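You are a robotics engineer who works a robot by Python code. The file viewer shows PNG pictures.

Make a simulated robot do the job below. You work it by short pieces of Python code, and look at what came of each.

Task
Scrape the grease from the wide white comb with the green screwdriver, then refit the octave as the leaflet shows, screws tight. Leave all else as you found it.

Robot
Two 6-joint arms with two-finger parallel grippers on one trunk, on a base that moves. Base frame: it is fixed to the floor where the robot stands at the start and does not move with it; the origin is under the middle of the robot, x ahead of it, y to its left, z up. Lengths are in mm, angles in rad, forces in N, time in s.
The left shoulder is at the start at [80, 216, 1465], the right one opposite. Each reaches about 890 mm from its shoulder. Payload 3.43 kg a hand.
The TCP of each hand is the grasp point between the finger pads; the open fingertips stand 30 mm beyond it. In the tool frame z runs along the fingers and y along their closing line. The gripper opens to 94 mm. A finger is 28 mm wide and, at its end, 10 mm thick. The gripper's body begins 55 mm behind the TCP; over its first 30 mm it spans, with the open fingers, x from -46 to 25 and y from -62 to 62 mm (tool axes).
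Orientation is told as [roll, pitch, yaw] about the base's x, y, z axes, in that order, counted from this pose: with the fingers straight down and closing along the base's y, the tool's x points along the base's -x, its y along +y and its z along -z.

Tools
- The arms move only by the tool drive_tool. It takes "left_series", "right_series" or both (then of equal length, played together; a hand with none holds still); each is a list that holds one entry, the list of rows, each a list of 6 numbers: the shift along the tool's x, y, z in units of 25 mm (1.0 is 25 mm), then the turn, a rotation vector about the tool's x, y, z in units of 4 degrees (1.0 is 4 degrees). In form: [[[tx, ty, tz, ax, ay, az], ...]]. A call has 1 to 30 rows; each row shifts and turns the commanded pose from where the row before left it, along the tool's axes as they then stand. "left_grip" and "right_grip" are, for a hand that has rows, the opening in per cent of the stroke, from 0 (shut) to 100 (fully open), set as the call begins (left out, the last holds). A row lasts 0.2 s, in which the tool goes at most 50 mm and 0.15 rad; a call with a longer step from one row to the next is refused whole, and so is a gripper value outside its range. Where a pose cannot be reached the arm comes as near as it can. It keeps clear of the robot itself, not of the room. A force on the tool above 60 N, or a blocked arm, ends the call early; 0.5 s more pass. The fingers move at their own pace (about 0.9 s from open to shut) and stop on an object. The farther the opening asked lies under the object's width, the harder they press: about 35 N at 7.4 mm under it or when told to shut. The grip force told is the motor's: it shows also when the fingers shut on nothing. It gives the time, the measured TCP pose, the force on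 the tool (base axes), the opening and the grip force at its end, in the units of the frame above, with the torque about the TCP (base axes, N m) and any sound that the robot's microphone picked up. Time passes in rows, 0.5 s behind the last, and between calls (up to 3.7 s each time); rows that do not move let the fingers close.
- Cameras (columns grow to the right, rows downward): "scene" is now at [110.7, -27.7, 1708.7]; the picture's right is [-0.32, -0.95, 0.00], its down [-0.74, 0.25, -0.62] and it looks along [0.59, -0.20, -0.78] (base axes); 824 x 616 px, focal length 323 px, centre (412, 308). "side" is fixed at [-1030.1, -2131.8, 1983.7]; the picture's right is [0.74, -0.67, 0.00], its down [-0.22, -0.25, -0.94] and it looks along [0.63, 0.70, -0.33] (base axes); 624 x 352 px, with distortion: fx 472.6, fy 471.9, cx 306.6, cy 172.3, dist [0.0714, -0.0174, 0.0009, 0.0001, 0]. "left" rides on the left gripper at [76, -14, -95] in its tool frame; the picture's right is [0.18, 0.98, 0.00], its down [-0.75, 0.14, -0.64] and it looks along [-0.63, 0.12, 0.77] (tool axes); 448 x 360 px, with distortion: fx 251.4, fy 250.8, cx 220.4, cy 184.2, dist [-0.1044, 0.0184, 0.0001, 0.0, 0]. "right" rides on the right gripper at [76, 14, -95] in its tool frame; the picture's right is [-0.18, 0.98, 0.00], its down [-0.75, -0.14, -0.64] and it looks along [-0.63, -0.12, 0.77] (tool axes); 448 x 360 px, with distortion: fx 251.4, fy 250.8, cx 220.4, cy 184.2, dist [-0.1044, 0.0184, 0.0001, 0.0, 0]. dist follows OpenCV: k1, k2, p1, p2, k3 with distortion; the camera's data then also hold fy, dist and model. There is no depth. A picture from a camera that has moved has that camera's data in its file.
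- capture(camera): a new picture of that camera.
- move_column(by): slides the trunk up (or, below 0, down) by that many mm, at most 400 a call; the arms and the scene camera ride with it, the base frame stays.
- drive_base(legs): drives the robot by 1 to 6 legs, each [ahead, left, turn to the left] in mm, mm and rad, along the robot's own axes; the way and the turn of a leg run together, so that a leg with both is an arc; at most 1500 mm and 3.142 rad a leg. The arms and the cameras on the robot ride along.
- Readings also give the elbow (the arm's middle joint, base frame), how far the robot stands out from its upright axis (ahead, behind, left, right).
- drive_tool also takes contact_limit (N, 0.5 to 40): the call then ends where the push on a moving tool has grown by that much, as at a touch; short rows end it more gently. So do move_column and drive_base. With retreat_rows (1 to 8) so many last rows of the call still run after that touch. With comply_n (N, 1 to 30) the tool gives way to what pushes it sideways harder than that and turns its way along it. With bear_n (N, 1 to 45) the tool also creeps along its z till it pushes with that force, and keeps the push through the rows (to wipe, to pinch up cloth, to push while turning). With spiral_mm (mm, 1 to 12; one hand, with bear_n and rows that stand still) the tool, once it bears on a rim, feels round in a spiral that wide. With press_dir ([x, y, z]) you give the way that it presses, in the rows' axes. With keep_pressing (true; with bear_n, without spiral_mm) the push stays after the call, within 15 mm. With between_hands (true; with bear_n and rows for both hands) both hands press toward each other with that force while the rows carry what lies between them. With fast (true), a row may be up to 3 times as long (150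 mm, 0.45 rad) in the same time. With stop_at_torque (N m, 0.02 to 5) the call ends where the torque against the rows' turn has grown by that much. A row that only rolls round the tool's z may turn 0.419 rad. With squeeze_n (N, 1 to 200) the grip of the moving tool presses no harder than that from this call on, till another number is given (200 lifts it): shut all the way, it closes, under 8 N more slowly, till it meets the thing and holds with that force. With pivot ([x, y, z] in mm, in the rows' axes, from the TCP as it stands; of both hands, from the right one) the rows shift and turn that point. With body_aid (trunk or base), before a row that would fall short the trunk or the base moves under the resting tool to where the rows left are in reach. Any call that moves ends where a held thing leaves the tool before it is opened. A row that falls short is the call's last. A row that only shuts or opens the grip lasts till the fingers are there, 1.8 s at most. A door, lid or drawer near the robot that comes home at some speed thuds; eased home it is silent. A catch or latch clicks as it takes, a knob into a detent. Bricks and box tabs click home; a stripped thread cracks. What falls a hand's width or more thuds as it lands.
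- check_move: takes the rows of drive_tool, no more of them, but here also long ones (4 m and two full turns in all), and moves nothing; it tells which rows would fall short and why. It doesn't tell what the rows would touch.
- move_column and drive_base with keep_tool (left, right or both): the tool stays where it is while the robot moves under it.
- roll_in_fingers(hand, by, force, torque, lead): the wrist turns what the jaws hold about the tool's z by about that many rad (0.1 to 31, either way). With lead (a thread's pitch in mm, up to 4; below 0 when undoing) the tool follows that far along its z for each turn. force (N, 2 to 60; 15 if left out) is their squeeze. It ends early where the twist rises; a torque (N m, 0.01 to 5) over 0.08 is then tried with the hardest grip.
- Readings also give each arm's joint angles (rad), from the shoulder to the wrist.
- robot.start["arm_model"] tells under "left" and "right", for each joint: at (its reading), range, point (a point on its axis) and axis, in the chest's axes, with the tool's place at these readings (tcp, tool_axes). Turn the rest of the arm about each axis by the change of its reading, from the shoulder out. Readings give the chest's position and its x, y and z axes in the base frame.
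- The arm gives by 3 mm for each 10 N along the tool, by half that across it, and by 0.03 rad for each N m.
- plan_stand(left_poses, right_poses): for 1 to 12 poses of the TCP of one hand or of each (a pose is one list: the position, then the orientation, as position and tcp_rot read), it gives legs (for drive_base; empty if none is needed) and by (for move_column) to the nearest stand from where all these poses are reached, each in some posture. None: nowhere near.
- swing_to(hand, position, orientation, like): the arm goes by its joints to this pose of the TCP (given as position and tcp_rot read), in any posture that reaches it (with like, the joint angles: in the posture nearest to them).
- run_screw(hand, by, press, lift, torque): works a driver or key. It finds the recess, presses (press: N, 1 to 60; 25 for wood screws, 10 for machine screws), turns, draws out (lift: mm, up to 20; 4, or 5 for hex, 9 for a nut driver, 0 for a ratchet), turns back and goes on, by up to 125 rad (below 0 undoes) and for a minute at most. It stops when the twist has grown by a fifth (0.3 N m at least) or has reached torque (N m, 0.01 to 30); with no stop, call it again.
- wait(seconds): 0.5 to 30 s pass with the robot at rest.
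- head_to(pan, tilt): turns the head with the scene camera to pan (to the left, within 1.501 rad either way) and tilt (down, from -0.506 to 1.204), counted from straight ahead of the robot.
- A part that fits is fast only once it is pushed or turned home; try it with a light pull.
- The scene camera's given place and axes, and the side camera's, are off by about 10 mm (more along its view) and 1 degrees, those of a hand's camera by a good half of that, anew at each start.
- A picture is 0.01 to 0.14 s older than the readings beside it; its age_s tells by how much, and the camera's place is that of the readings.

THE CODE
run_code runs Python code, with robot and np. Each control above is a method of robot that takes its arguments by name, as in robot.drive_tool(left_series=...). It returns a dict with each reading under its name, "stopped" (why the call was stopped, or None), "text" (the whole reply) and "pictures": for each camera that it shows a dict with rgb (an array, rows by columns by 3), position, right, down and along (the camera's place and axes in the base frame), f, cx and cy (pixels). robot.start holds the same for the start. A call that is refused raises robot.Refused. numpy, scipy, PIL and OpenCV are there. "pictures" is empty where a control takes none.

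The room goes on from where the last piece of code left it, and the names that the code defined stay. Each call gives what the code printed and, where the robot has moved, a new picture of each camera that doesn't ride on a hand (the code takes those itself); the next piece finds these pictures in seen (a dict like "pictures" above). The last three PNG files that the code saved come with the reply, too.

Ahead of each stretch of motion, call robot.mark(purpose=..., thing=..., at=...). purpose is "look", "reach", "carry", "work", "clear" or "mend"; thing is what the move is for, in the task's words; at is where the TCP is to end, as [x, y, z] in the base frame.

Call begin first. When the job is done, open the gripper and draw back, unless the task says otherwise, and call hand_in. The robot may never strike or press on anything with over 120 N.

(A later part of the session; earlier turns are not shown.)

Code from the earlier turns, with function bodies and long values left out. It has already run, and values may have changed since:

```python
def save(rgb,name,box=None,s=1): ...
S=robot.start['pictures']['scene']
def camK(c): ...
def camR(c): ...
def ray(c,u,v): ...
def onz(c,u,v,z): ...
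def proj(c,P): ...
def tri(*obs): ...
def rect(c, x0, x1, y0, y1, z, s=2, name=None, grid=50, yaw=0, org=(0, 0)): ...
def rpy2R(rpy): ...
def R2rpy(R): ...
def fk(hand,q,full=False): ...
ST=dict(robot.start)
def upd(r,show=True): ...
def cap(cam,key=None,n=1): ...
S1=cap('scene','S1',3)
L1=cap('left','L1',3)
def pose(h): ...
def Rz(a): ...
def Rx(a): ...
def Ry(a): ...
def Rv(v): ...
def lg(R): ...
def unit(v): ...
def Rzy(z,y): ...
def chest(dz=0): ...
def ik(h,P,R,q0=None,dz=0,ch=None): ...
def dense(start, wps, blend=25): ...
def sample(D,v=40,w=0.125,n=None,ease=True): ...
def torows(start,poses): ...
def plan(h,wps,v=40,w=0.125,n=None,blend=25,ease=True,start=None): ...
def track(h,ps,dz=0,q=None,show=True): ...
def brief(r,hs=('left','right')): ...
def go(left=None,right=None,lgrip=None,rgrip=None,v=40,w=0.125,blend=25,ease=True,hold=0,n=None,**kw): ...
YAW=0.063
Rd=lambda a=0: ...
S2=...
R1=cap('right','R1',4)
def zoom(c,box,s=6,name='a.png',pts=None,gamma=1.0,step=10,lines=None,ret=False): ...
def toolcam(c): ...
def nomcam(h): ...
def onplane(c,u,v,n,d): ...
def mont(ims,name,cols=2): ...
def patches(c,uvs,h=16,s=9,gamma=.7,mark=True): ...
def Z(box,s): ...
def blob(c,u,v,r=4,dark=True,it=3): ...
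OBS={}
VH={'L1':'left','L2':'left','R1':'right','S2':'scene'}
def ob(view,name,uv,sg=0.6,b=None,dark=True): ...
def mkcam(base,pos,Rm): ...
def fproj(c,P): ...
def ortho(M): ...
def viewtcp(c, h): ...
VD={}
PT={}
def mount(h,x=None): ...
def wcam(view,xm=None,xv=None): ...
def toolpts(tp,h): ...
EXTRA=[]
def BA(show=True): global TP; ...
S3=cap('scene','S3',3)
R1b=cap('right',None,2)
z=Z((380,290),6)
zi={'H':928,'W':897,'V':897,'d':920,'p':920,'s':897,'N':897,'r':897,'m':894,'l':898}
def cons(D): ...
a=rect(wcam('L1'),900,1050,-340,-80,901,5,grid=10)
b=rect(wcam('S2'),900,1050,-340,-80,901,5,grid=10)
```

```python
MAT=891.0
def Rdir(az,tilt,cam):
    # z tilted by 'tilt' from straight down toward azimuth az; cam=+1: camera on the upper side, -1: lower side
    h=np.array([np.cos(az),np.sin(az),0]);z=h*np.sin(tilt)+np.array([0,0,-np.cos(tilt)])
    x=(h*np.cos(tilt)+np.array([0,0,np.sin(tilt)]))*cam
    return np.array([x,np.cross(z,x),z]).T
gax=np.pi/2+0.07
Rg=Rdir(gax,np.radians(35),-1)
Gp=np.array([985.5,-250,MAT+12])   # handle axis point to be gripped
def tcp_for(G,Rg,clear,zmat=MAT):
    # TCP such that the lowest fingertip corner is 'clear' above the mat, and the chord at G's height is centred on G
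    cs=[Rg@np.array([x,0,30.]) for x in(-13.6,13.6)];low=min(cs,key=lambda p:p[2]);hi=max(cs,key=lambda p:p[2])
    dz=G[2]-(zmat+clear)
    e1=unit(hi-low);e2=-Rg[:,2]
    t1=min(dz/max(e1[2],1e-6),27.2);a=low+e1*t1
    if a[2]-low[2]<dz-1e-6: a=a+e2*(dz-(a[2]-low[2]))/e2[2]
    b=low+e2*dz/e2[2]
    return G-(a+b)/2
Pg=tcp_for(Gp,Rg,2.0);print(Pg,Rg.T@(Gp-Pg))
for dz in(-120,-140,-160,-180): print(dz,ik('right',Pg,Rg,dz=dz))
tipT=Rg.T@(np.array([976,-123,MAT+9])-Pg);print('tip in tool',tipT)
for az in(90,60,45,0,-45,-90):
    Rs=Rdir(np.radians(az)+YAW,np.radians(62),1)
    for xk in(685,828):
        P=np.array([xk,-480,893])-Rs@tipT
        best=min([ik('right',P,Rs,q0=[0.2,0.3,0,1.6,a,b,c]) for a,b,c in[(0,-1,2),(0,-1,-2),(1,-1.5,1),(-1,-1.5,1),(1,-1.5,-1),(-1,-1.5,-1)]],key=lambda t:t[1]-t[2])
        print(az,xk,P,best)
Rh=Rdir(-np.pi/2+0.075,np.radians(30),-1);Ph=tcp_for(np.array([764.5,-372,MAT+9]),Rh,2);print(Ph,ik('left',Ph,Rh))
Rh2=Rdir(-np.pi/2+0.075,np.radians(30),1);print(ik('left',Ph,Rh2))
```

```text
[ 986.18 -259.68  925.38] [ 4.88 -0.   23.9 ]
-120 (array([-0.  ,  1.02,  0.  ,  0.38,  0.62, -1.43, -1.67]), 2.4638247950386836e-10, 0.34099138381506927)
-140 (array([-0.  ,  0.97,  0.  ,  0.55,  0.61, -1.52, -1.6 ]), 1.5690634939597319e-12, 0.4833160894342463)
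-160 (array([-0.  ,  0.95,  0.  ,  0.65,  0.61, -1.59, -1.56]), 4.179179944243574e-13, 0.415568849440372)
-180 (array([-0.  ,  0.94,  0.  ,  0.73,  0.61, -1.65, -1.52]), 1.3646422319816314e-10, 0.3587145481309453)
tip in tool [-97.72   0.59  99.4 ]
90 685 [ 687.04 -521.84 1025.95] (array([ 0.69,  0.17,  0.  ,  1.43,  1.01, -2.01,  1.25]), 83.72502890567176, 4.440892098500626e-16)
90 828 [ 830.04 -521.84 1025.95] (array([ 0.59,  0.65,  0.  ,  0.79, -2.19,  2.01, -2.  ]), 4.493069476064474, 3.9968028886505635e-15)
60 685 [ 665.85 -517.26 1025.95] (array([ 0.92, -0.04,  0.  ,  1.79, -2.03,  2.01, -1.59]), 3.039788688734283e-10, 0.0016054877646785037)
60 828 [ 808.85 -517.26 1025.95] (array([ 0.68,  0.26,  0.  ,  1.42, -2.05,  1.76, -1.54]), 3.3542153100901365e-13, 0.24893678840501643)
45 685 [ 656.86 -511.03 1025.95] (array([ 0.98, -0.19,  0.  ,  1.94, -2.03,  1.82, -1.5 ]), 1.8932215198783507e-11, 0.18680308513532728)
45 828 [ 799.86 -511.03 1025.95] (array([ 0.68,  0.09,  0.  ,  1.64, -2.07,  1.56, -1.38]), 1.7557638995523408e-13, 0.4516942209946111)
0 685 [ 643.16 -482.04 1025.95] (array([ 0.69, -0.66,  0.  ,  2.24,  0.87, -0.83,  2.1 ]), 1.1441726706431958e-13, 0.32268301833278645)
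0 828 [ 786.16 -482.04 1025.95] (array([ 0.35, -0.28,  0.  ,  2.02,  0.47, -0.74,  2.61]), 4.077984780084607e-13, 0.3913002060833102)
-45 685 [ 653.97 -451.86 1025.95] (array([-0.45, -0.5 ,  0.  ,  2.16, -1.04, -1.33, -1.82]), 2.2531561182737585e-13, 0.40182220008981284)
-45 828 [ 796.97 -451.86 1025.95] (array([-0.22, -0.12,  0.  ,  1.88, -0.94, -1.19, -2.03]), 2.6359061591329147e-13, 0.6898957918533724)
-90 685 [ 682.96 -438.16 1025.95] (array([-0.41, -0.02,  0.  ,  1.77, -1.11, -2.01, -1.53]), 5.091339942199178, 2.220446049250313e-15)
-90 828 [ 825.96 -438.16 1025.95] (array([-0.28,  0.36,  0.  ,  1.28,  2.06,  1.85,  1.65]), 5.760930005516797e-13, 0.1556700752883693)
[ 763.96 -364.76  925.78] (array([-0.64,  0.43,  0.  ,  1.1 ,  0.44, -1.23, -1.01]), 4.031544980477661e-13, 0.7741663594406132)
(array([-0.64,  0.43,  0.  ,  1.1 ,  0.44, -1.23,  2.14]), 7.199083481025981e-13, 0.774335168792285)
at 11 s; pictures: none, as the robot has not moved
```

```python
DZ=-130
Ppre=Pg-Rg[:,2]*55
wp=[(Ppre-[0,0,DZ],Rg)]
rows,ps=plan('right',wp);q,e,m=track('right',ps)
print(robot.check_move(right_series=[rows])['text'])
if e<1:
    robot.mark(purpose='reach',thing='the green screwdriver',at=Pg.tolist())
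    go(right=wp)
    r=robot.move_column(by=DZ);upd(r,False);brief(r)
    R2=cap('right','R2',3);VH['R2']='right'
    save(np.rot90(R2['rgb'],2),'a.png',None,3)
```

```text
right rows 9 ik err 0.0 margin 0.08 dq 0.17 q [ 0.04  0.94  0.    0.7   0.61 -1.66 -1.57]
every row is in reach
right P [987.2, -293.3, 1101.7] rot [-0.001, -0.608, 1.638] F [-0.4, 0.0, -0.7] M [-0.01, -0.02, 0.0] gap 93.9 grip 0.1 q [0.045, 0.935, 0.0, 0.723, 0.609, -1.669, -1.56]
t 13.4 chest [268.6, -210.9, 1464.4] stopped None ["right joints allow a turn about the tool's z of: [4.538, -1.396]"]
 miss right [-1.19 -2.15  1.27] [-0.16 -0.06 -0.19]
left P [859.9, 394.3, 1033.2] rot [0.0, -0.771, 0.148] F [-0.4, 0.3, -0.4] M [0.01, 0.0, -0.03] gap 94.4 grip 0.1 q [0.691, 0.595, 0.0, 1.487, 0.412, -1.421, -0.527]
right P [987.8, -292.1, 971.6] rot [-0.001, -0.608, 1.638] F [0.3, -0.1, -0.7] M [0.0, -0.01, 0.01] gap 93.9 grip 0.0 q [0.045, 0.939, 0.0, 0.712, 0.609, -1.663, -1.564]
t 15.6 chest [268.8, -210.2, 1335.4] stopped None []
at 16 s; pictures: scene, side, a.png
```

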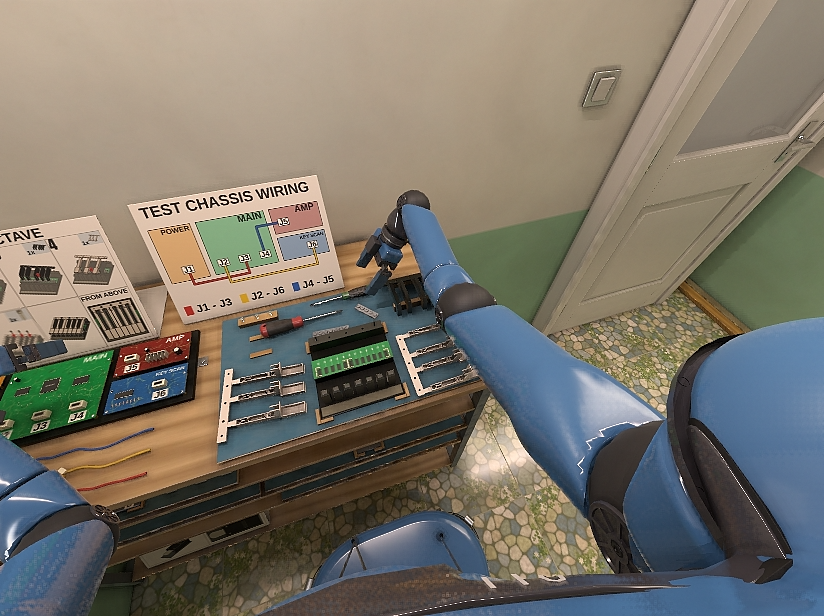

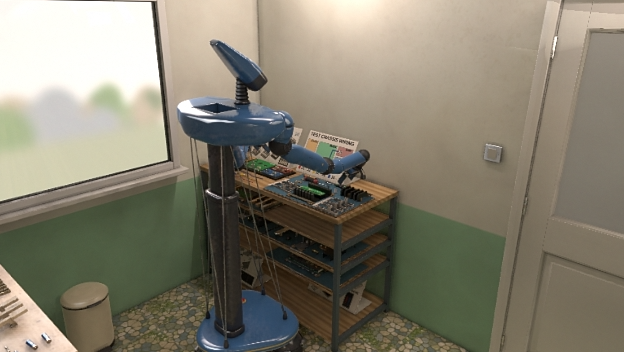

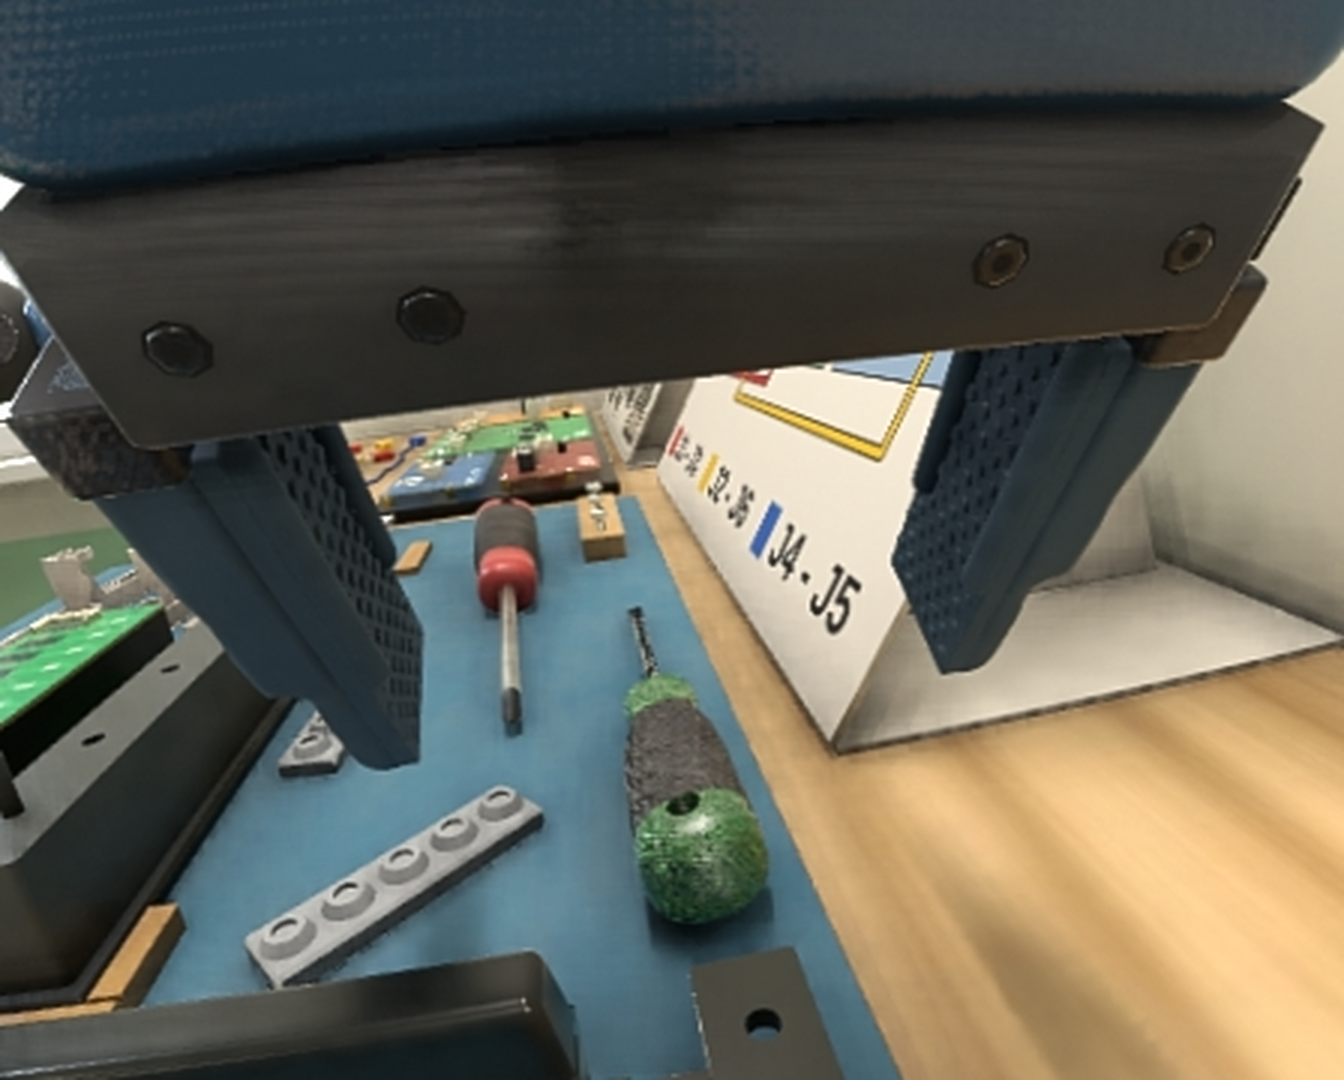

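```python
S4=cap('scene','S4',3);VH['S4']='scene'
zoom(R2,(170,0,448,200),5.4,'a.png',gamma=.75,pts=fproj(wcam('R2'),np.array([PT[n] for n in('H2','H3','H1','rtip','ld1','pBL','mBL','sl1','sl4')])))
mont([zoom(R2,(215,130,260,175),14,gamma=.75,ret=True),zoom(L1,(150,145,200,195),12,gamma=.75,ret=True)],'b.png')
zoom(S4,(210,270,490,470),5.3,'c.png',gamma=.7,pts=fproj(wcam('S4'),np.array([PT[n] for n in PT if n[0] in 'HNV'])))
```

```text
at 16 s; pictures: a.png, b.png, c.png
```

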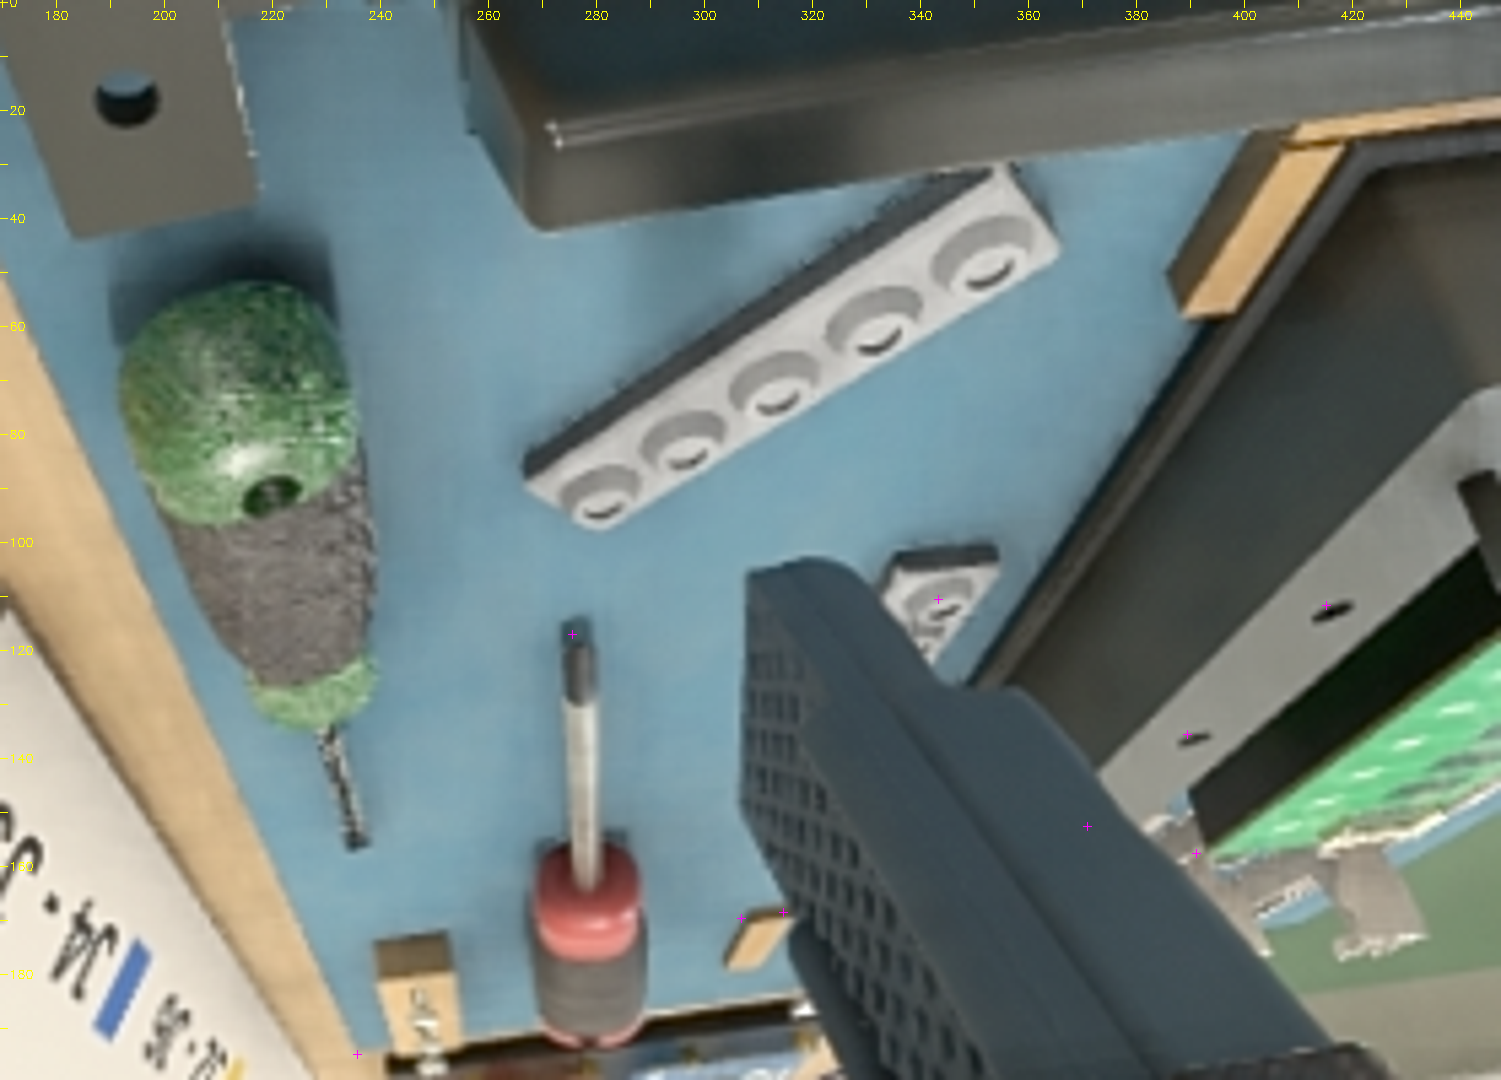

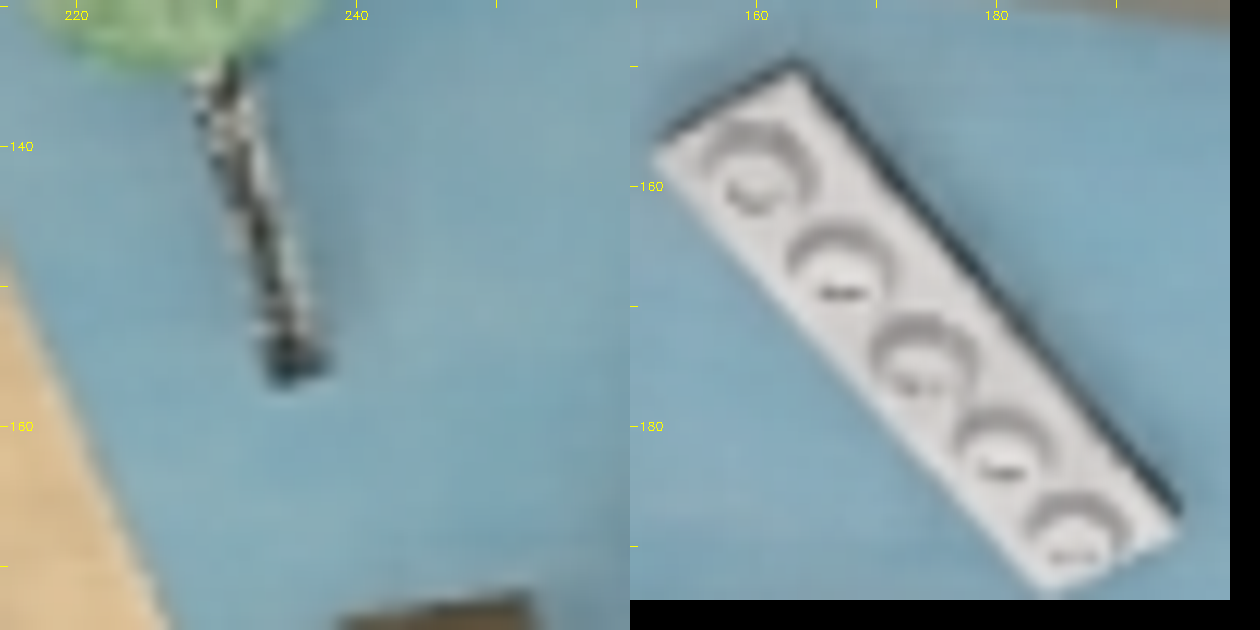

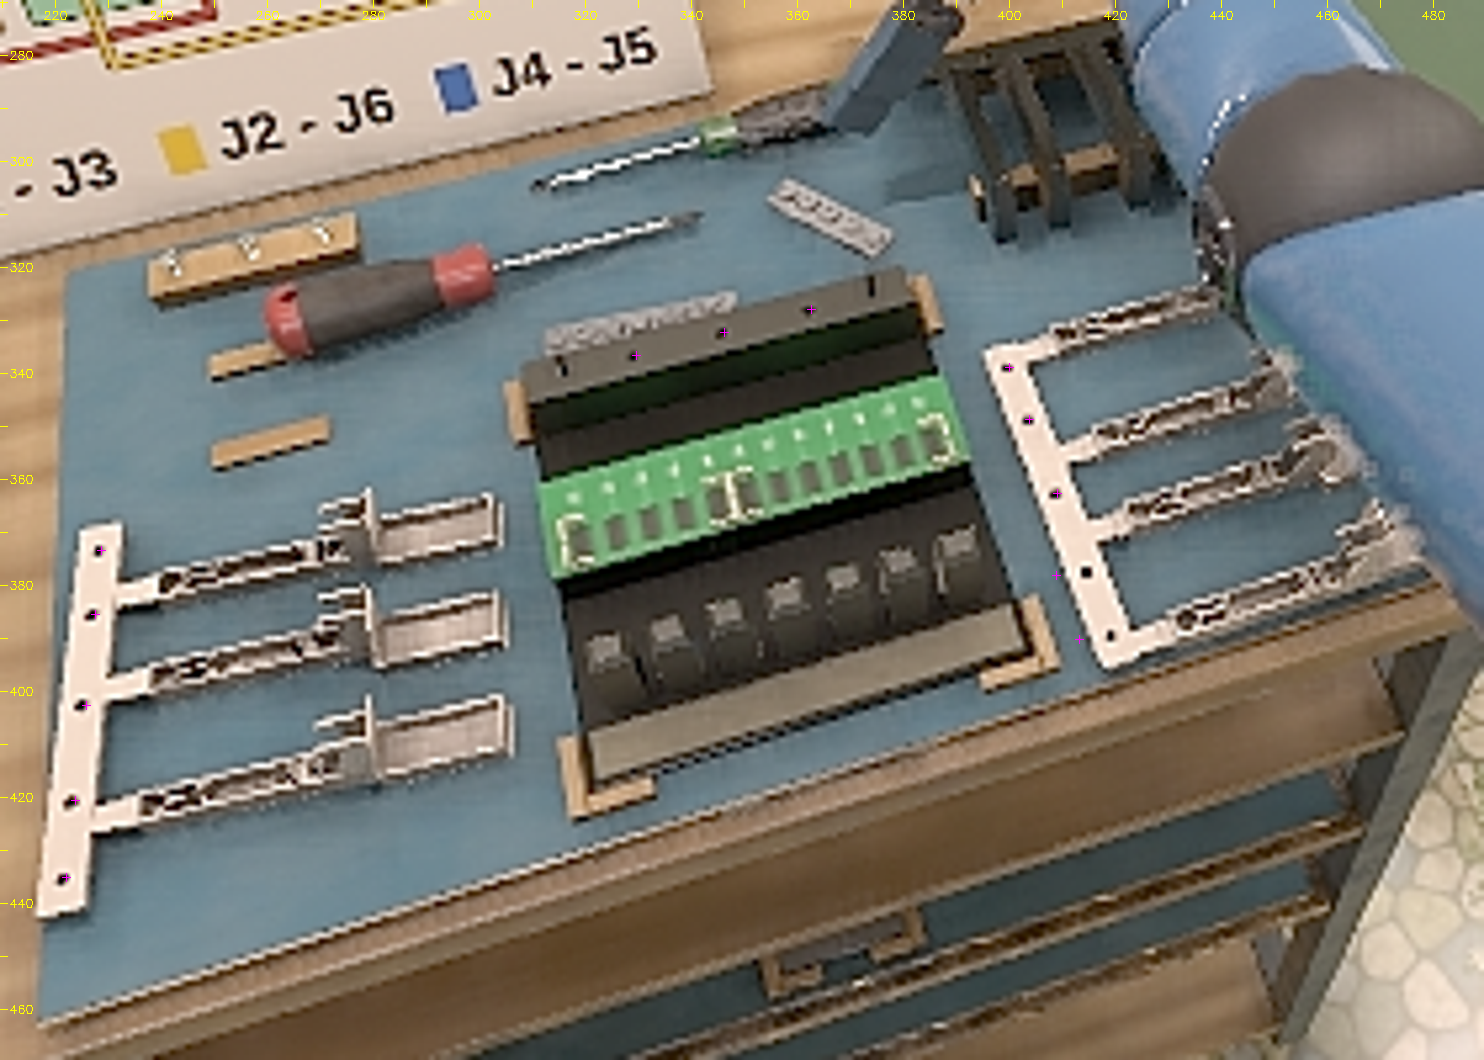

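```python
z=Z((170,0),5.4)
for n,p in dict(H3=(1332,612),H2=(1193,739)).items(): ob('R2',n,z(*p),0.4)
for n,p in dict(sA=(524,481),sB=(600,531),sC=(1060,252),sD=(1000,166),lA=(893,569),lB=(998,561),sl4=(747,921),sl3=(724,967),sl2=(753,966),rtip=(577,638),mBL=(357,1050),gtip=(355,846),B1=(127,99),bk1=(375,981),bk2=(452,972)).items(): ob('R2',n,z(*p),0.7)
OBS[('R2','rtip')]=OBS[('R2','rtip')][:2]+(1.5,)
z=Z((150,145),12)
for n,p in dict(sA=(1178-630,538),sB=(1048-630,598),sC=(795-630,72),sD=(651-630,157)).items(): ob('L1',n,z(*p),0.6)
# which corner is which
for n in('sA','sB','sC','sD'): print(n,onz(wcam('R2'),*OBS[('R2',n)][:2],894),onz(wcam('L1'),*OBS[('L1',n)][:2],894))
ob('L1','gtip',(267.8,221.3),0.6)
ob('L1','lB',Z((60,0),4.4)(728,667),1.5);ob('L1','lA',Z((60,0),4.4)(722,706),0.7)
print(onz(wcam('R2'),*OBS[('R2','lA')][:2],894),onz(wcam('L1'),*OBS[('L1','lA')][:2],894))
del OBS[('L1','lB')]
z=Z((0,0),3.75);ob('L2','bk1',z(640,730),0.8);ob('L2','bk2',z(642,690),0.8)
z=Z((210,270),5.3)
for n,p in dict(V1=(1007,367),V2=(1028,420),V3=(1055,493),V4=(1086,572),V5=(1110,635),H3=(810,310),H2=(724,332),H1=(635,356),N1=(99,550),N2=(92,614),N3=(81,705),N4=(71,801),N5=(62,879)).items(): ob('S4',n,z(*p),0.25,2.1)
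for n,p in dict(pBL=(536,485),pBR=(941,376),pFR=(971,462),pFL=(555,579),gtip=(529,187),rtip=(703,216)).items(): ob('S4',n,z(*p),0.6)
```

```text
sA [ 949.98 -244.77  894.  ] [ 941.11 -234.85  894.  ]
sB [ 937.48 -230.53  894.  ] [ 953.16 -246.99  894.  ]
sC [ 889.89 -278.21  894.  ] [ 891.76 -281.25  894.  ]
sD [ 902.72 -291.78  894.  ] [ 904.88 -293.87  894.  ]
[ 886.77 -210.73  894.  ] [ 887.97 -211.12  894.  ]
at 16 s; pictures: none, as the robot has not moved
```

```python
OBS[('L1','sA')],OBS[('L1','sB')]=OBS[('L1','sB')],OBS[('L1','sA')]
BA()
for n in ['H1','H2','H3','V1','V2','V3','V4','V5','sA','sB','sC','sD','lA','gtip','rtip','mBL','sl2','bk1','bk2','pBL','N1','N5']: print(n,PT[n])
c=wcam('R2');z=Z((170,0),5.4)
# handle silhouette rays
print('rear cap edges',onz(c,*z(120,385),903),onz(c,*z(356,400),903))
print('belly',onz(c,*z(170,530),903),onz(c,*z(376,520),903))
print('collar',onz(c,*z(248,690),902),onz(c,*z(376,680),902))
print('hole',tri((c,)+z(272,496),(wcam('S2'),)+Z((235,290),5.8)(797,153)))
print('cam',c['position'])
print('black key back top corner',[onz(c,*z(540,229),zz) for zz in(920,925,930,935)])
print('B1',[onz(c,*z(127,99),zz) for zz in(905,910,915,920)])
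zoom(R2,(170,0,448,200),5.4,'a.png',gamma=.75,pts=fproj(c,np.array([Gp+np.array([np.cos(gax),np.sin(gax),0])*t for t in(-42,-20,0,20,42,80,127)])))
```

```text
left tool rms 0.22
right tool rms 0.36
L1 n 36 rms 0.17 dv [-0.06  0.47  0.03  1.05  0.12  0.7 ] []
L2 n 22 rms 0.19 dv [-0.14 -0.2   0.06 -0.26  0.36 -0.61] []
R1 n 3 rms 0.06 dv [ 0.12  0.    0.09  0.07  0.04 -0.22] []
R2 n 15 rms 0.24 dv [ 0.07 -0.24 -0.14 -0.02 -0.36 -0.11] []
S2 n 32 rms 0.31 dv [-0.09  0.31 -0.27  0.16 -0.03 -0.06] [('d1', [-0.3, 1.5])]
S3 n 35 rms 0.30 dv [-0.07  0.08  0.14  0.14  0.09  0.19] [('d1', [-0.3, 1.5])]
S4 n 19 rms 0.18 dv [ 0.25 -0.55 -0.26 -0.52 -0.04 -0.04] []
mounts {'left': array([ -4.12,  -3.92,  -1.57, -10.85,  -3.03,  -3.17]), 'right': array([-6.1 , -2.27,  1.81,  1.44,  3.14, -7.49]), 'scene': array([  3.28,   3.42,  10.99,   2.37,   7.96, -16.48])}
sd [0.51 0.41 0.76 2.03 3.52 2.11 0.49 0.31 0.75 1.7  3.45 2.09 4.36 4.69 2.96 5.48 5.15 2.75]
TP [ 13.59 -13.52  29.77  24.1   21.22  38.65 -62.84  23.61  46.45 -54.33  23.54  46.06 -72.87]
H1 [ 839.73 -164.5   926.31]
H2 [ 842.38 -204.33  926.32]
H3 [ 845.23 -244.29  926.38]
V1 [ 811.58 -329.06  897.04]
V2 [ 781.7  -331.76  897.08]
V3 [ 741.84 -334.6   896.91]
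V4 [ 701.69 -337.79  897.02]
V5 [ 671.29 -340.17  897.01]
sA [ 950.69 -247.    895.57]
sB [ 938.64 -234.68  896.49]
sC [ 891.11 -280.3   895.39]
sD [ 903.71 -293.32  895.22]
lA [ 887.15 -211.05  894.18]
gtip [ 976.64 -120.49  894.68]
rtip [ 937.62 -202.97  895.53]
mBL [981.15  99.94 890.73]
sl2 [848.65  25.78 894.03]
bk1 [974.09 -37.24 902.8 ]
bk2 [952.86 -38.93 903.66]
pBL [ 788.88 -118.25  919.57]
N1 [814.3   68.83 899.28]
N5 [674.12  69.93 899.29]
rear cap edges [ 999.1  -284.49  903.  ] [ 973.49 -276.79  903.  ]
belly [ 997.86 -256.98  903.  ] [ 971.52 -253.27  903.  ]
collar [ 992.42 -210.72  902.  ] [ 971.95 -208.69  902.  ]
hole (array([ 983.31, -280.72,  916.39]), [1.1, 1.1])
cam [ 982.54 -404.23 1007.7 ]
black key back top corner [array([ 959.19, -315.81,  920.  ]), array([ 960.52, -320.85,  925.  ]), array([ 961.85, -325.89,  930.  ]), array([ 963.18, -330.93,  935.  ])]
B1 [array([ 991.76, -321.1 ,  905.  ]), array([ 991.31, -325.15,  910.  ]), array([ 990.86, -329.19,  915.  ]), array([ 990.41, -333.24,  920.  ])]
at 16 s; pictures: a.png
```

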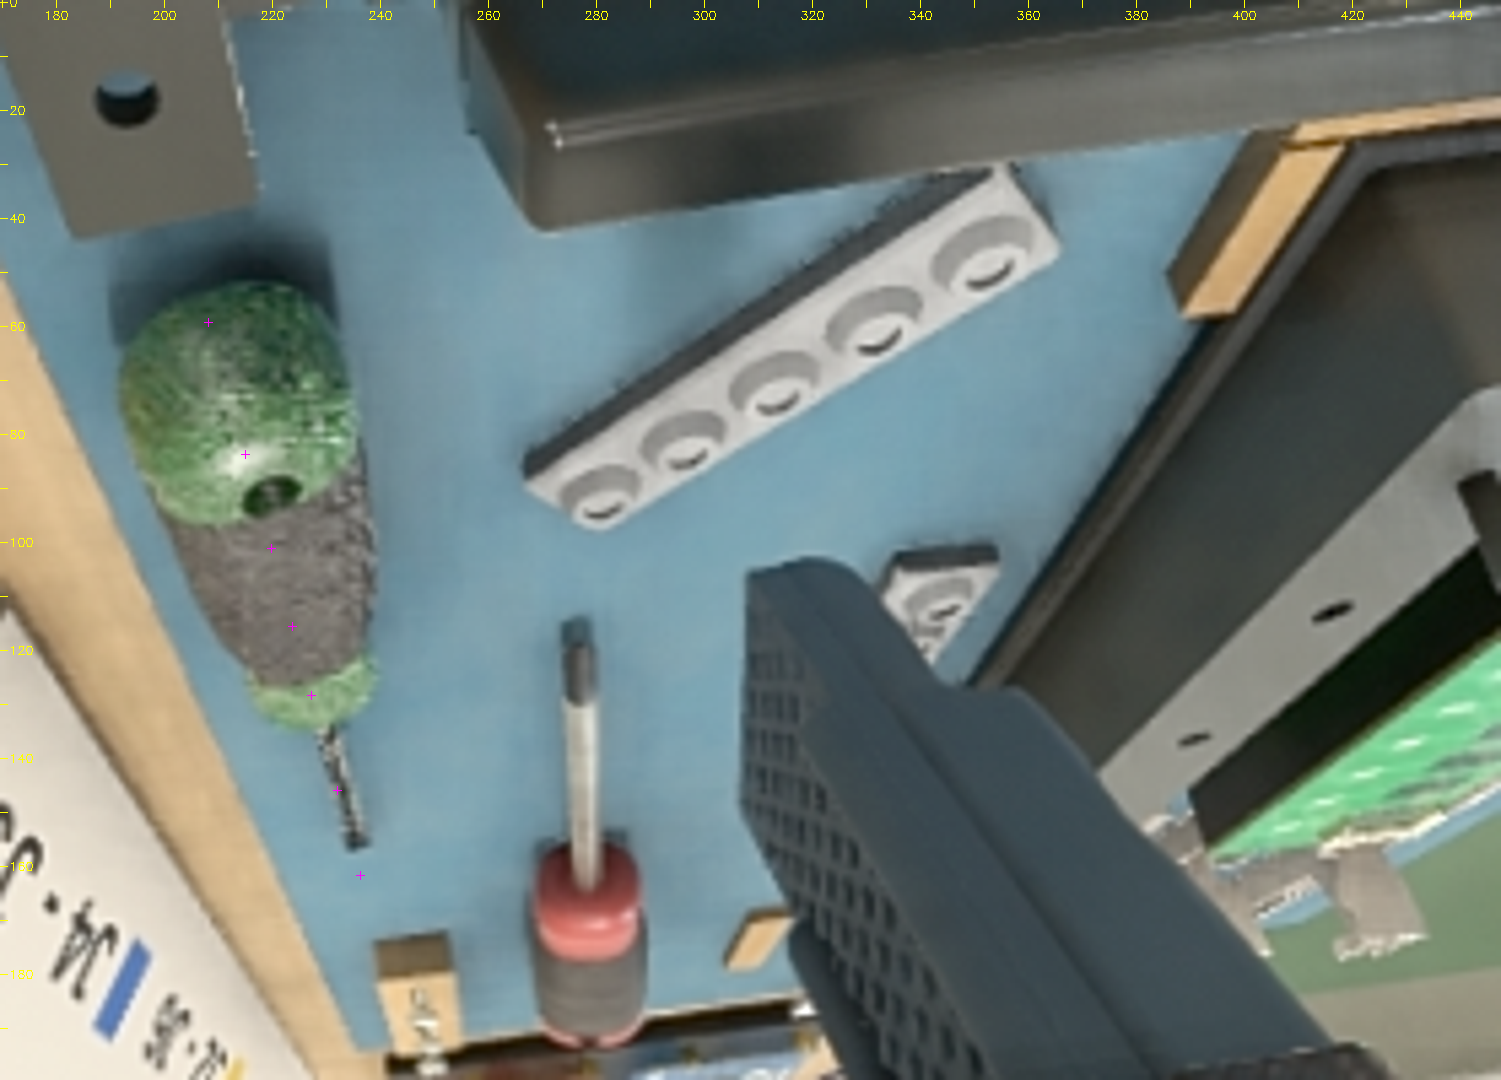

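```python
MAT=891.5
gax=np.pi/2+0.06
Rg=Rdir(gax,np.radians(35),-1)
Gp=np.array([984.5,-253,904.3]);Pg=tcp_for(Gp,Rg,2.0,MAT);print(Pg)
robot.mark(purpose='reach',thing='the green screwdriver',at=Pg.tolist())
r=go(right=[(Pg,Rg)],rgrip=40,v=15,contact_limit=6)
R3=cap('right','R3',2);VH['R3']='right'
save(np.rot90(R3['rgb'],2),'a.png',None,2.5)
```

```text
[ 985.1  -262.98  925.88]
right P [984.8, -264.0, 923.7] rot [0.002, -0.608, 1.628] F [0.2, 0.5, 0.2] M [0.0, 0.02, 0.02] gap 40.1 grip 0.0 q [0.0, 0.956, 0.0, 0.529, 0.609, -1.499, -1.614]
t 18.2 chest [269.2, -210.0, 1335.3] stopped None ["right joints allow a turn about the tool's z of: [4.538, -1.396]"]
 miss right [-0.3  -1.02 -2.18] [-0.17  0.08 -0.09]
at 18 s; pictures: scene, side, a.png
```

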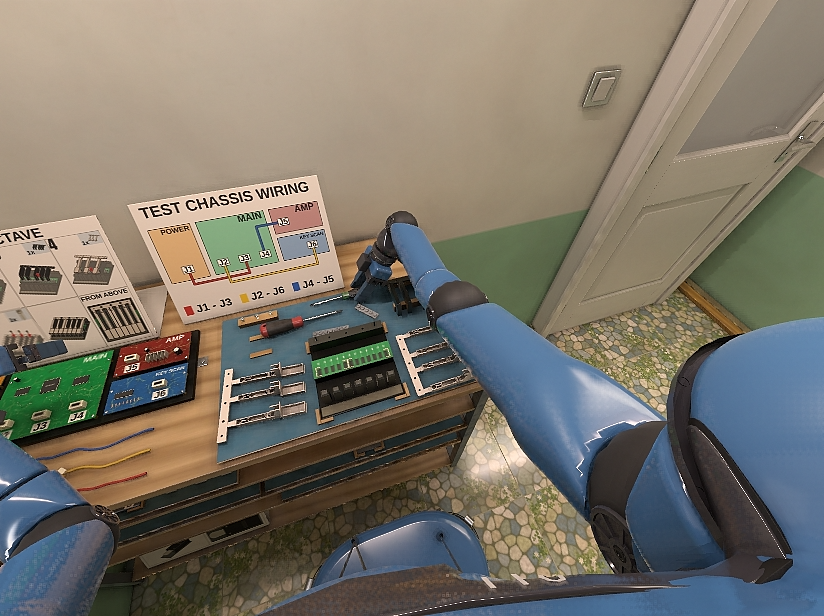

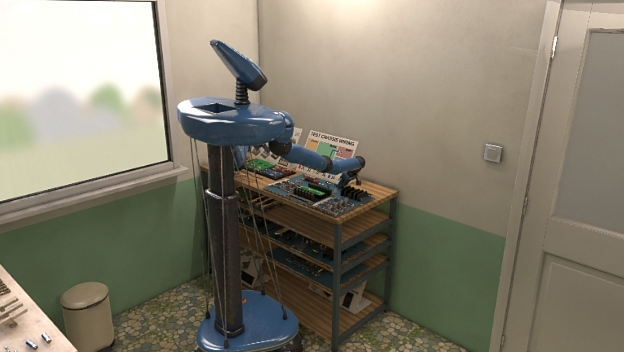

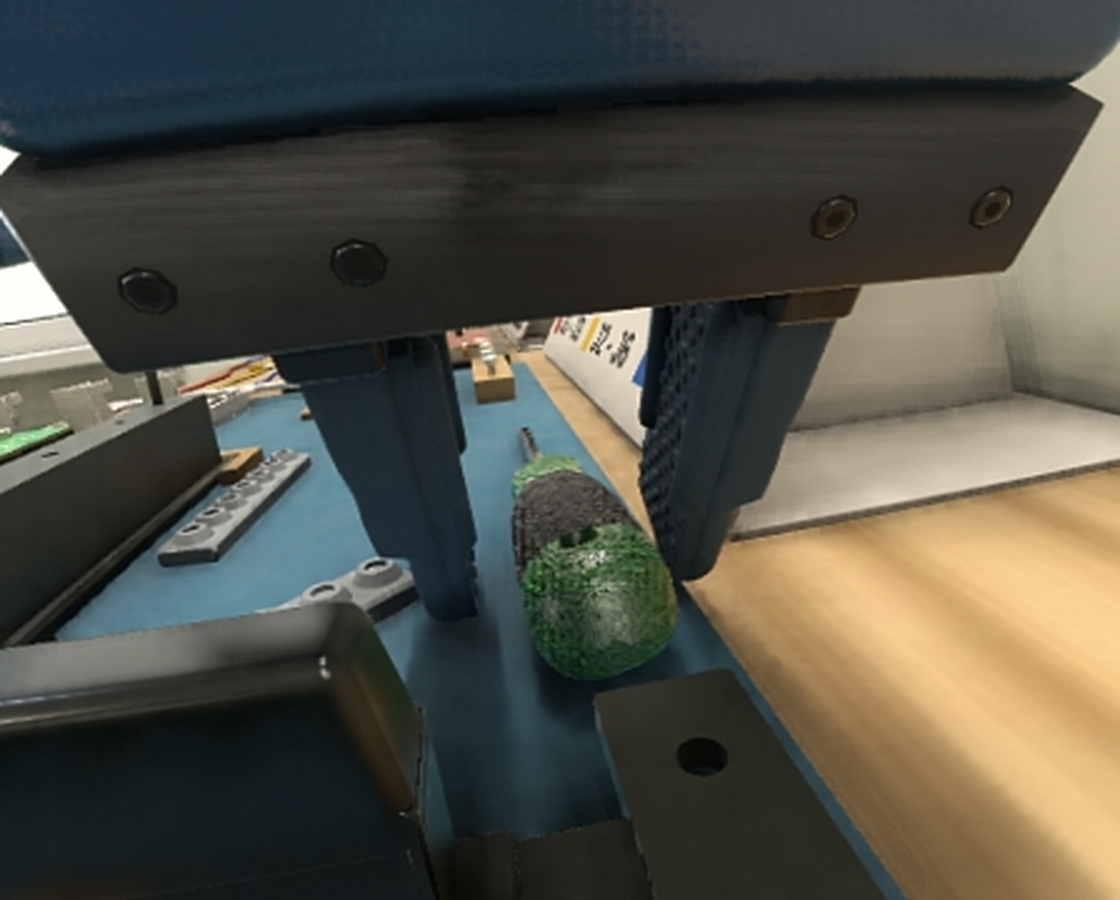

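```python
def grip(h,mm,n=1,**kw):
    r=robot.drive_tool(**{h+'_series':[[[0.]*6]*n],h+'_grip':float(np.clip(mm/0.94,0,100))},**kw);upd(r,False);brief(r,[h]);return r
grip('right',0)
R4=cap('right','R4',2);VH['R4']='right'
GREEN_PICK=pose('right')
print(viewtcp(R3,'right')[0],viewtcp(R4,'right')[0])
if 18<ST['right_finger_gap']<30:
    robot.mark(purpose='carry',thing='the green screwdriver',at=[985,-263,1095])
    r=robot.move_column(by=170);upd(r,False);brief(r)
    R5=cap('right','R5',3);VH['R5']='right'
    mont([zoom(R4,(170,70,300,240),5,ret=True),zoom(R5,(170,70,300,240),5,ret=True)],'a.png')
```

```text
right P [984.3, -264.1, 925.1] rot [0.002, -0.608, 1.627] F [0.1, 0.5, -0.3] M [-0.03, 0.03, -0.03] gap 25.6 grip 34.7 q [0.0, 0.962, 0.0, 0.52, 0.611, -1.496, -1.616]
t 19.0 chest [269.2, -210.1, 1335.3] stopped None ['left_mean force: [-0.18, -0.51, -0.1]', 'right_mean force: [-0.02, 0.04, -0.09]', "right joints allow a turn about the tool's z of: [4.538, -1.396]"]
[ 983.74 -264.19  923.89] [ 984.64 -264.58  924.62]
left P [861.4, 392.1, 1202.5] rot [0.0, -0.771, 0.148] F [0.0, 0.2, -0.1] M [-0.01, 0.05, 0.0] gap 94.4 grip 0.0 q [0.689, 0.597, 0.0, 1.487, 0.41, -1.421, -0.525]
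right P [983.5, -263.4, 1094.5] rot [0.004, -0.608, 1.627] F [0.6, 0.5, 0.8] M [0.0, 0.02, -0.04] gap 25.6 grip 34.8 q [0.0, 0.956, 0.0, 0.532, 0.609, -1.503, -1.611]
t 21.6 chest [267.9, -211.0, 1503.7] stopped None []
at 22 s; pictures: scene, side, a.png
```

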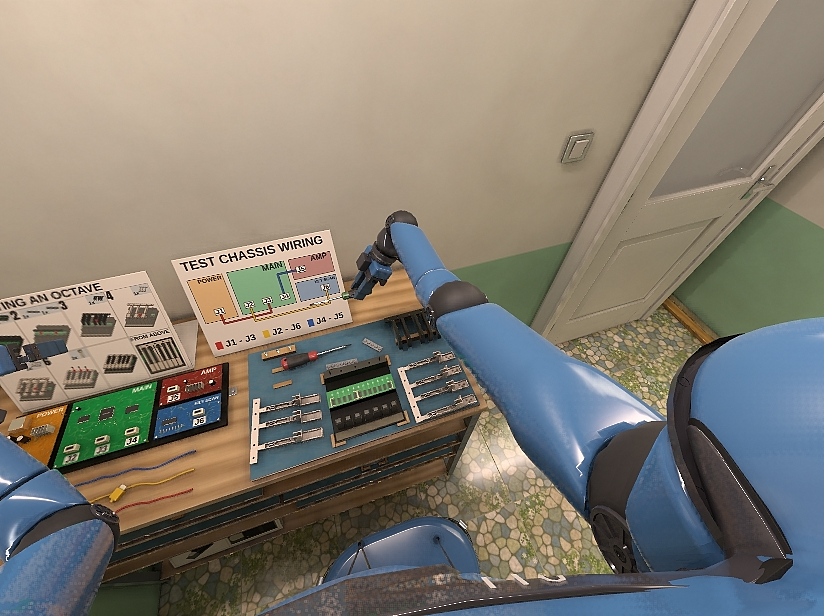

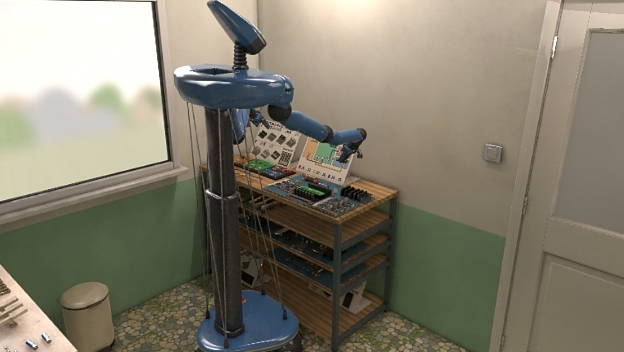

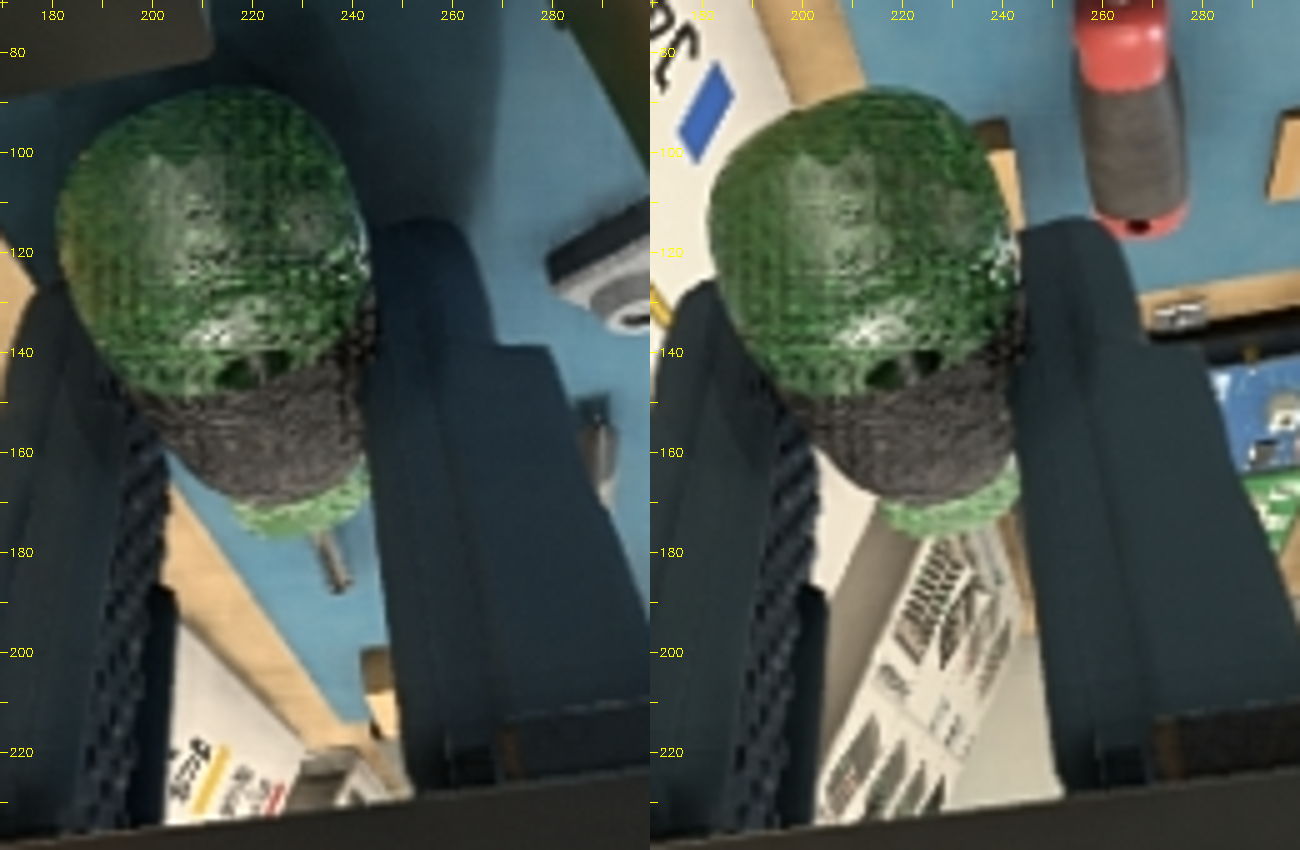

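```python
c=wcam('R4');P_,R_=c['T'];P_=np.array([984.2,-264.3,924.3])
o,w=ray(mount('right'),237.7,187.8)
t0=R_.T@(PT['gtip']-P_);tipT=o+w*((t0-o)@w);print(t0,tipT)
hT=R_.T@(Gp-P_);hT[1]=0;shT=unit(tipT-hT);print(hT,shT,np.degrees(np.arccos(shT[2])))
KA=np.arctan2(PT['V1'][1]-PT['V5'][1],PT['V1'][0]-PT['V5'][0]);print('comb angle',KA)
for az in(90,80,70,60):
  for tilt in(51,58):
    Rs=Rdir(np.radians(az)+KA,np.radians(tilt),1)
    out=[]
    for xk in(685,828):
        P=np.array([xk,-482,893])-Rs@tipT
        q,e,m=ik('right',P,Rs,q0=[0.6,0.2,0,1.5,1,-1.8,1.3]);out.append((q,round(e,1),round(m,2)))
    print(az,tilt,out)
```

```text
[-101.34   -0.78  106.52] [-101.21   -1.12  106.61]
[ 2.17  0.   22.85] [-0.78 -0.01  0.63] 50.98383040160144
comb angle 0.07899311320295542
90 51 [(array([ 0.64,  0.12,  0.  ,  1.54,  0.83, -2.01,  1.2 ]), 55.2, 0.0), (array([ 0.52,  0.55,  0.  ,  0.99,  0.81, -1.96,  1.19]), 0.0, 0.05)]
90 58 [(array([ 0.69,  0.2 ,  0.  ,  1.35,  0.9 , -2.01,  1.14]), 64.7, 0.0), (array([ 0.57,  0.65,  0.  ,  0.73,  0.86, -1.95,  1.07]), 0.0, 0.06)]
80 51 [(array([ 0.7 ,  0.06,  0.  ,  1.65,  0.87, -2.01,  1.33]), 30.7, 0.0), (array([ 0.55,  0.45,  0.  ,  1.15,  0.86, -1.89,  1.34]), 0.0, 0.11)]
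80 58 [(array([ 0.75,  0.11,  0.  ,  1.51,  0.96, -2.01,  1.28]), 40.5, 0.0), (array([ 0.61,  0.51,  0.  ,  0.98,  0.94, -1.9 ,  1.25]), 0.0, 0.11)]
70 51 [(array([ 0.76,  0.01,  0.  ,  1.75,  0.9 , -2.01,  1.45]), 5.0, 0.0), (array([ 0.57,  0.36,  0.  ,  1.3 ,  0.89, -1.81,  1.49]), 0.0, 0.2)]
70 58 [(array([ 0.83,  0.04,  0.  ,  1.63,  1.  , -2.01,  1.39]), 14.3, 0.0), (array([ 0.64,  0.39,  0.  ,  1.18,  0.99, -1.82,  1.4 ]), 0.0, 0.19)]
60 51 [(array([ 0.8 , -0.06,  0.  ,  1.84,  0.92, -1.92,  1.55]), 0.0, 0.09), (array([ 0.58,  0.26,  0.  ,  1.44,  0.9 , -1.71,  1.63]), 0.0, 0.3)]
60 58 [(array([ 0.89, -0.04,  0.  ,  1.73,  1.02, -1.96,  1.48]), 0.0, 0.05), (array([ 0.65,  0.28,  0.  ,  1.34,  1.01, -1.72,  1.54]), 0.0, 0.29)]
at 22 s; pictures: none, as the robot has not moved
```

```python
eK=np.array([np.sin(KA),-np.cos(KA),0]);eS=np.array([np.cos(KA),np.sin(KA),0]);eZ=np.array([0,0,1.])  # eK: spine->key front, eS: along spine, away from robot
Rs=Rdir(np.radians(58)+KA,np.radians(53),1)
print('shaft',Rs@shT)
K1=np.array([824.6,-477,893.5])
Ph_=np.array([764.1,-372,MAT+9.5]);Rh=Rdir(-np.pi/2+KA,np.radians(30),-1);Ph=tcp_for(Ph_,Rh,2.0,MAT)
Pr0,Rr0=pose('right')
Pt=K1+[0,0,35]-Rs@tipT
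dv=lg(Rr0.T@Rs);print('turn',dv,np.linalg.norm(dv))
Rm=Rr0@Rv(dv/2)
wpr=[((885,-400,1120),Rm),(Pt,Rs)]
wpl=[((815,20,1085),Rdir(-0.6,np.radians(25),-1)),(Ph-Rh[:,2]*55,Rh)]
nr=len(plan('right',wpr,w=0.14,blend=100)[0]);nl=len(plan('left',wpl,blend=150)[0]);print(nr,nl)
n=max(nr,nl)
rr,pr=plan('right',wpr,w=0.14,n=n,blend=100);rl,pl=plan('left',wpl,n=n,blend=150)
track('right',pr);track('left',pl)
for (P,R),(P2,R2_) in zip(pr,pl): print(P,P+R@tipT,P2)
print(robot.check_move(left_series=[rl],right_series=[rr])['text'])
```

```text
shaft [ 0.01  0.04 -1.  ]
turn [ 0.43  0.52 -2.67] 2.7585687077715626
22 21
right rows 22 ik err 342.1 margin 0.00 dq 0.17 q [ 0.34  0.26  0.    2.26  0.93 -2.01 -3.  ]
left rows 22 ik err 0.0 margin 0.32 dq 0.10 q [-0.59  0.38  0.    1.22  0.44 -1.31 -1.02]
[ 978.27 -270.66 1095.86] [ 964.99 -127.74 1064.09] [ 858.98  372.71 1196.38]
[ 968.75 -283.86 1098.32] [ 945.22 -143.34 1062.09] [ 854.59  337.45 1185.24]
[ 959.23 -297.06 1100.78] [ 926.19 -159.97 1059.23] [ 850.19  302.2  1174.11]
[ 949.71 -310.25 1103.25] [ 908.04 -177.57 1055.61] [ 845.79  266.94 1162.98]
[ 940.2  -323.45 1105.71] [ 890.95 -196.06 1051.34] [ 841.4   231.68 1151.84]
[ 930.68 -336.65 1108.17] [ 875.04 -215.35 1046.54] [ 837.    196.43 1140.71]
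[ 921.16 -349.85 1110.64] [ 860.43 -235.32 1041.33] [ 832.6   161.17 1129.58]
[ 911.65 -363.05 1113.1 ] [ 847.2  -255.86 1035.85] [ 828.14  125.92 1118.46]
[ 902.28 -376.04 1115.18] [ 835.57 -276.64 1029.86] [ 823.57   90.67 1107.36]
[ 893.41 -388.37 1115.97] [ 825.94 -297.05 1022.6 ] [ 818.9    55.44 1096.28]
[ 885.08 -399.97 1115.38] [ 818.35 -316.89 1014.11] [ 814.12   20.21 1085.23]
[ 877.29 -410.84 1113.39] [ 812.8  -336.02 1004.52] [ 809.22  -15.02 1074.2 ]
[ 870.04 -420.99 1110.01] [ 809.23 -354.28  993.98] [ 804.2   -50.23 1063.19]
[ 863.18 -430.61 1105.62] [ 807.45 -371.74  982.99] [ 799.09  -85.43 1052.21]
[ 856.36 -440.18 1101.13] [ 807.   -388.72  972.57] [ 793.86 -120.63 1041.25]
[ 849.54 -449.75 1096.63] [ 807.74 -405.16  962.94] [ 788.57 -155.82 1030.3 ]
[ 842.72 -459.32 1092.14] [ 809.53 -420.92  954.17] [ 783.28 -191.01 1019.35]
[ 835.9  -468.88 1087.64] [ 812.22 -435.9   946.36] [ 778.  -226.2 1008.4]
[ 829.07 -478.45 1083.15] [ 815.64 -450.    939.55] [ 772.71 -261.4   997.45]
[ 822.25 -488.02 1078.65] [ 819.61 -463.15  933.8 ] [ 767.42 -296.59  986.5 ]
[ 816.8  -495.67 1075.06] [ 823.05 -472.93  929.96] [ 763.19 -324.74  977.74]
[ 814.41 -499.02 1073.49] [ 824.6 -477.   928.5] [ 761.33 -337.06  973.91]
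right hand would fall short: row 12, 13, 14, 15, 16, 17, 18, 19, 20, 21, 22 (row 12: joint 6 at its end (1 is at the shoulder); short by 4.0 mm and 0.035 rad; another posture of the arm reaches the last pose; with body_aid the robot looks for a place from which the rows are in reach)
at 22 s; pictures: scene, side
```

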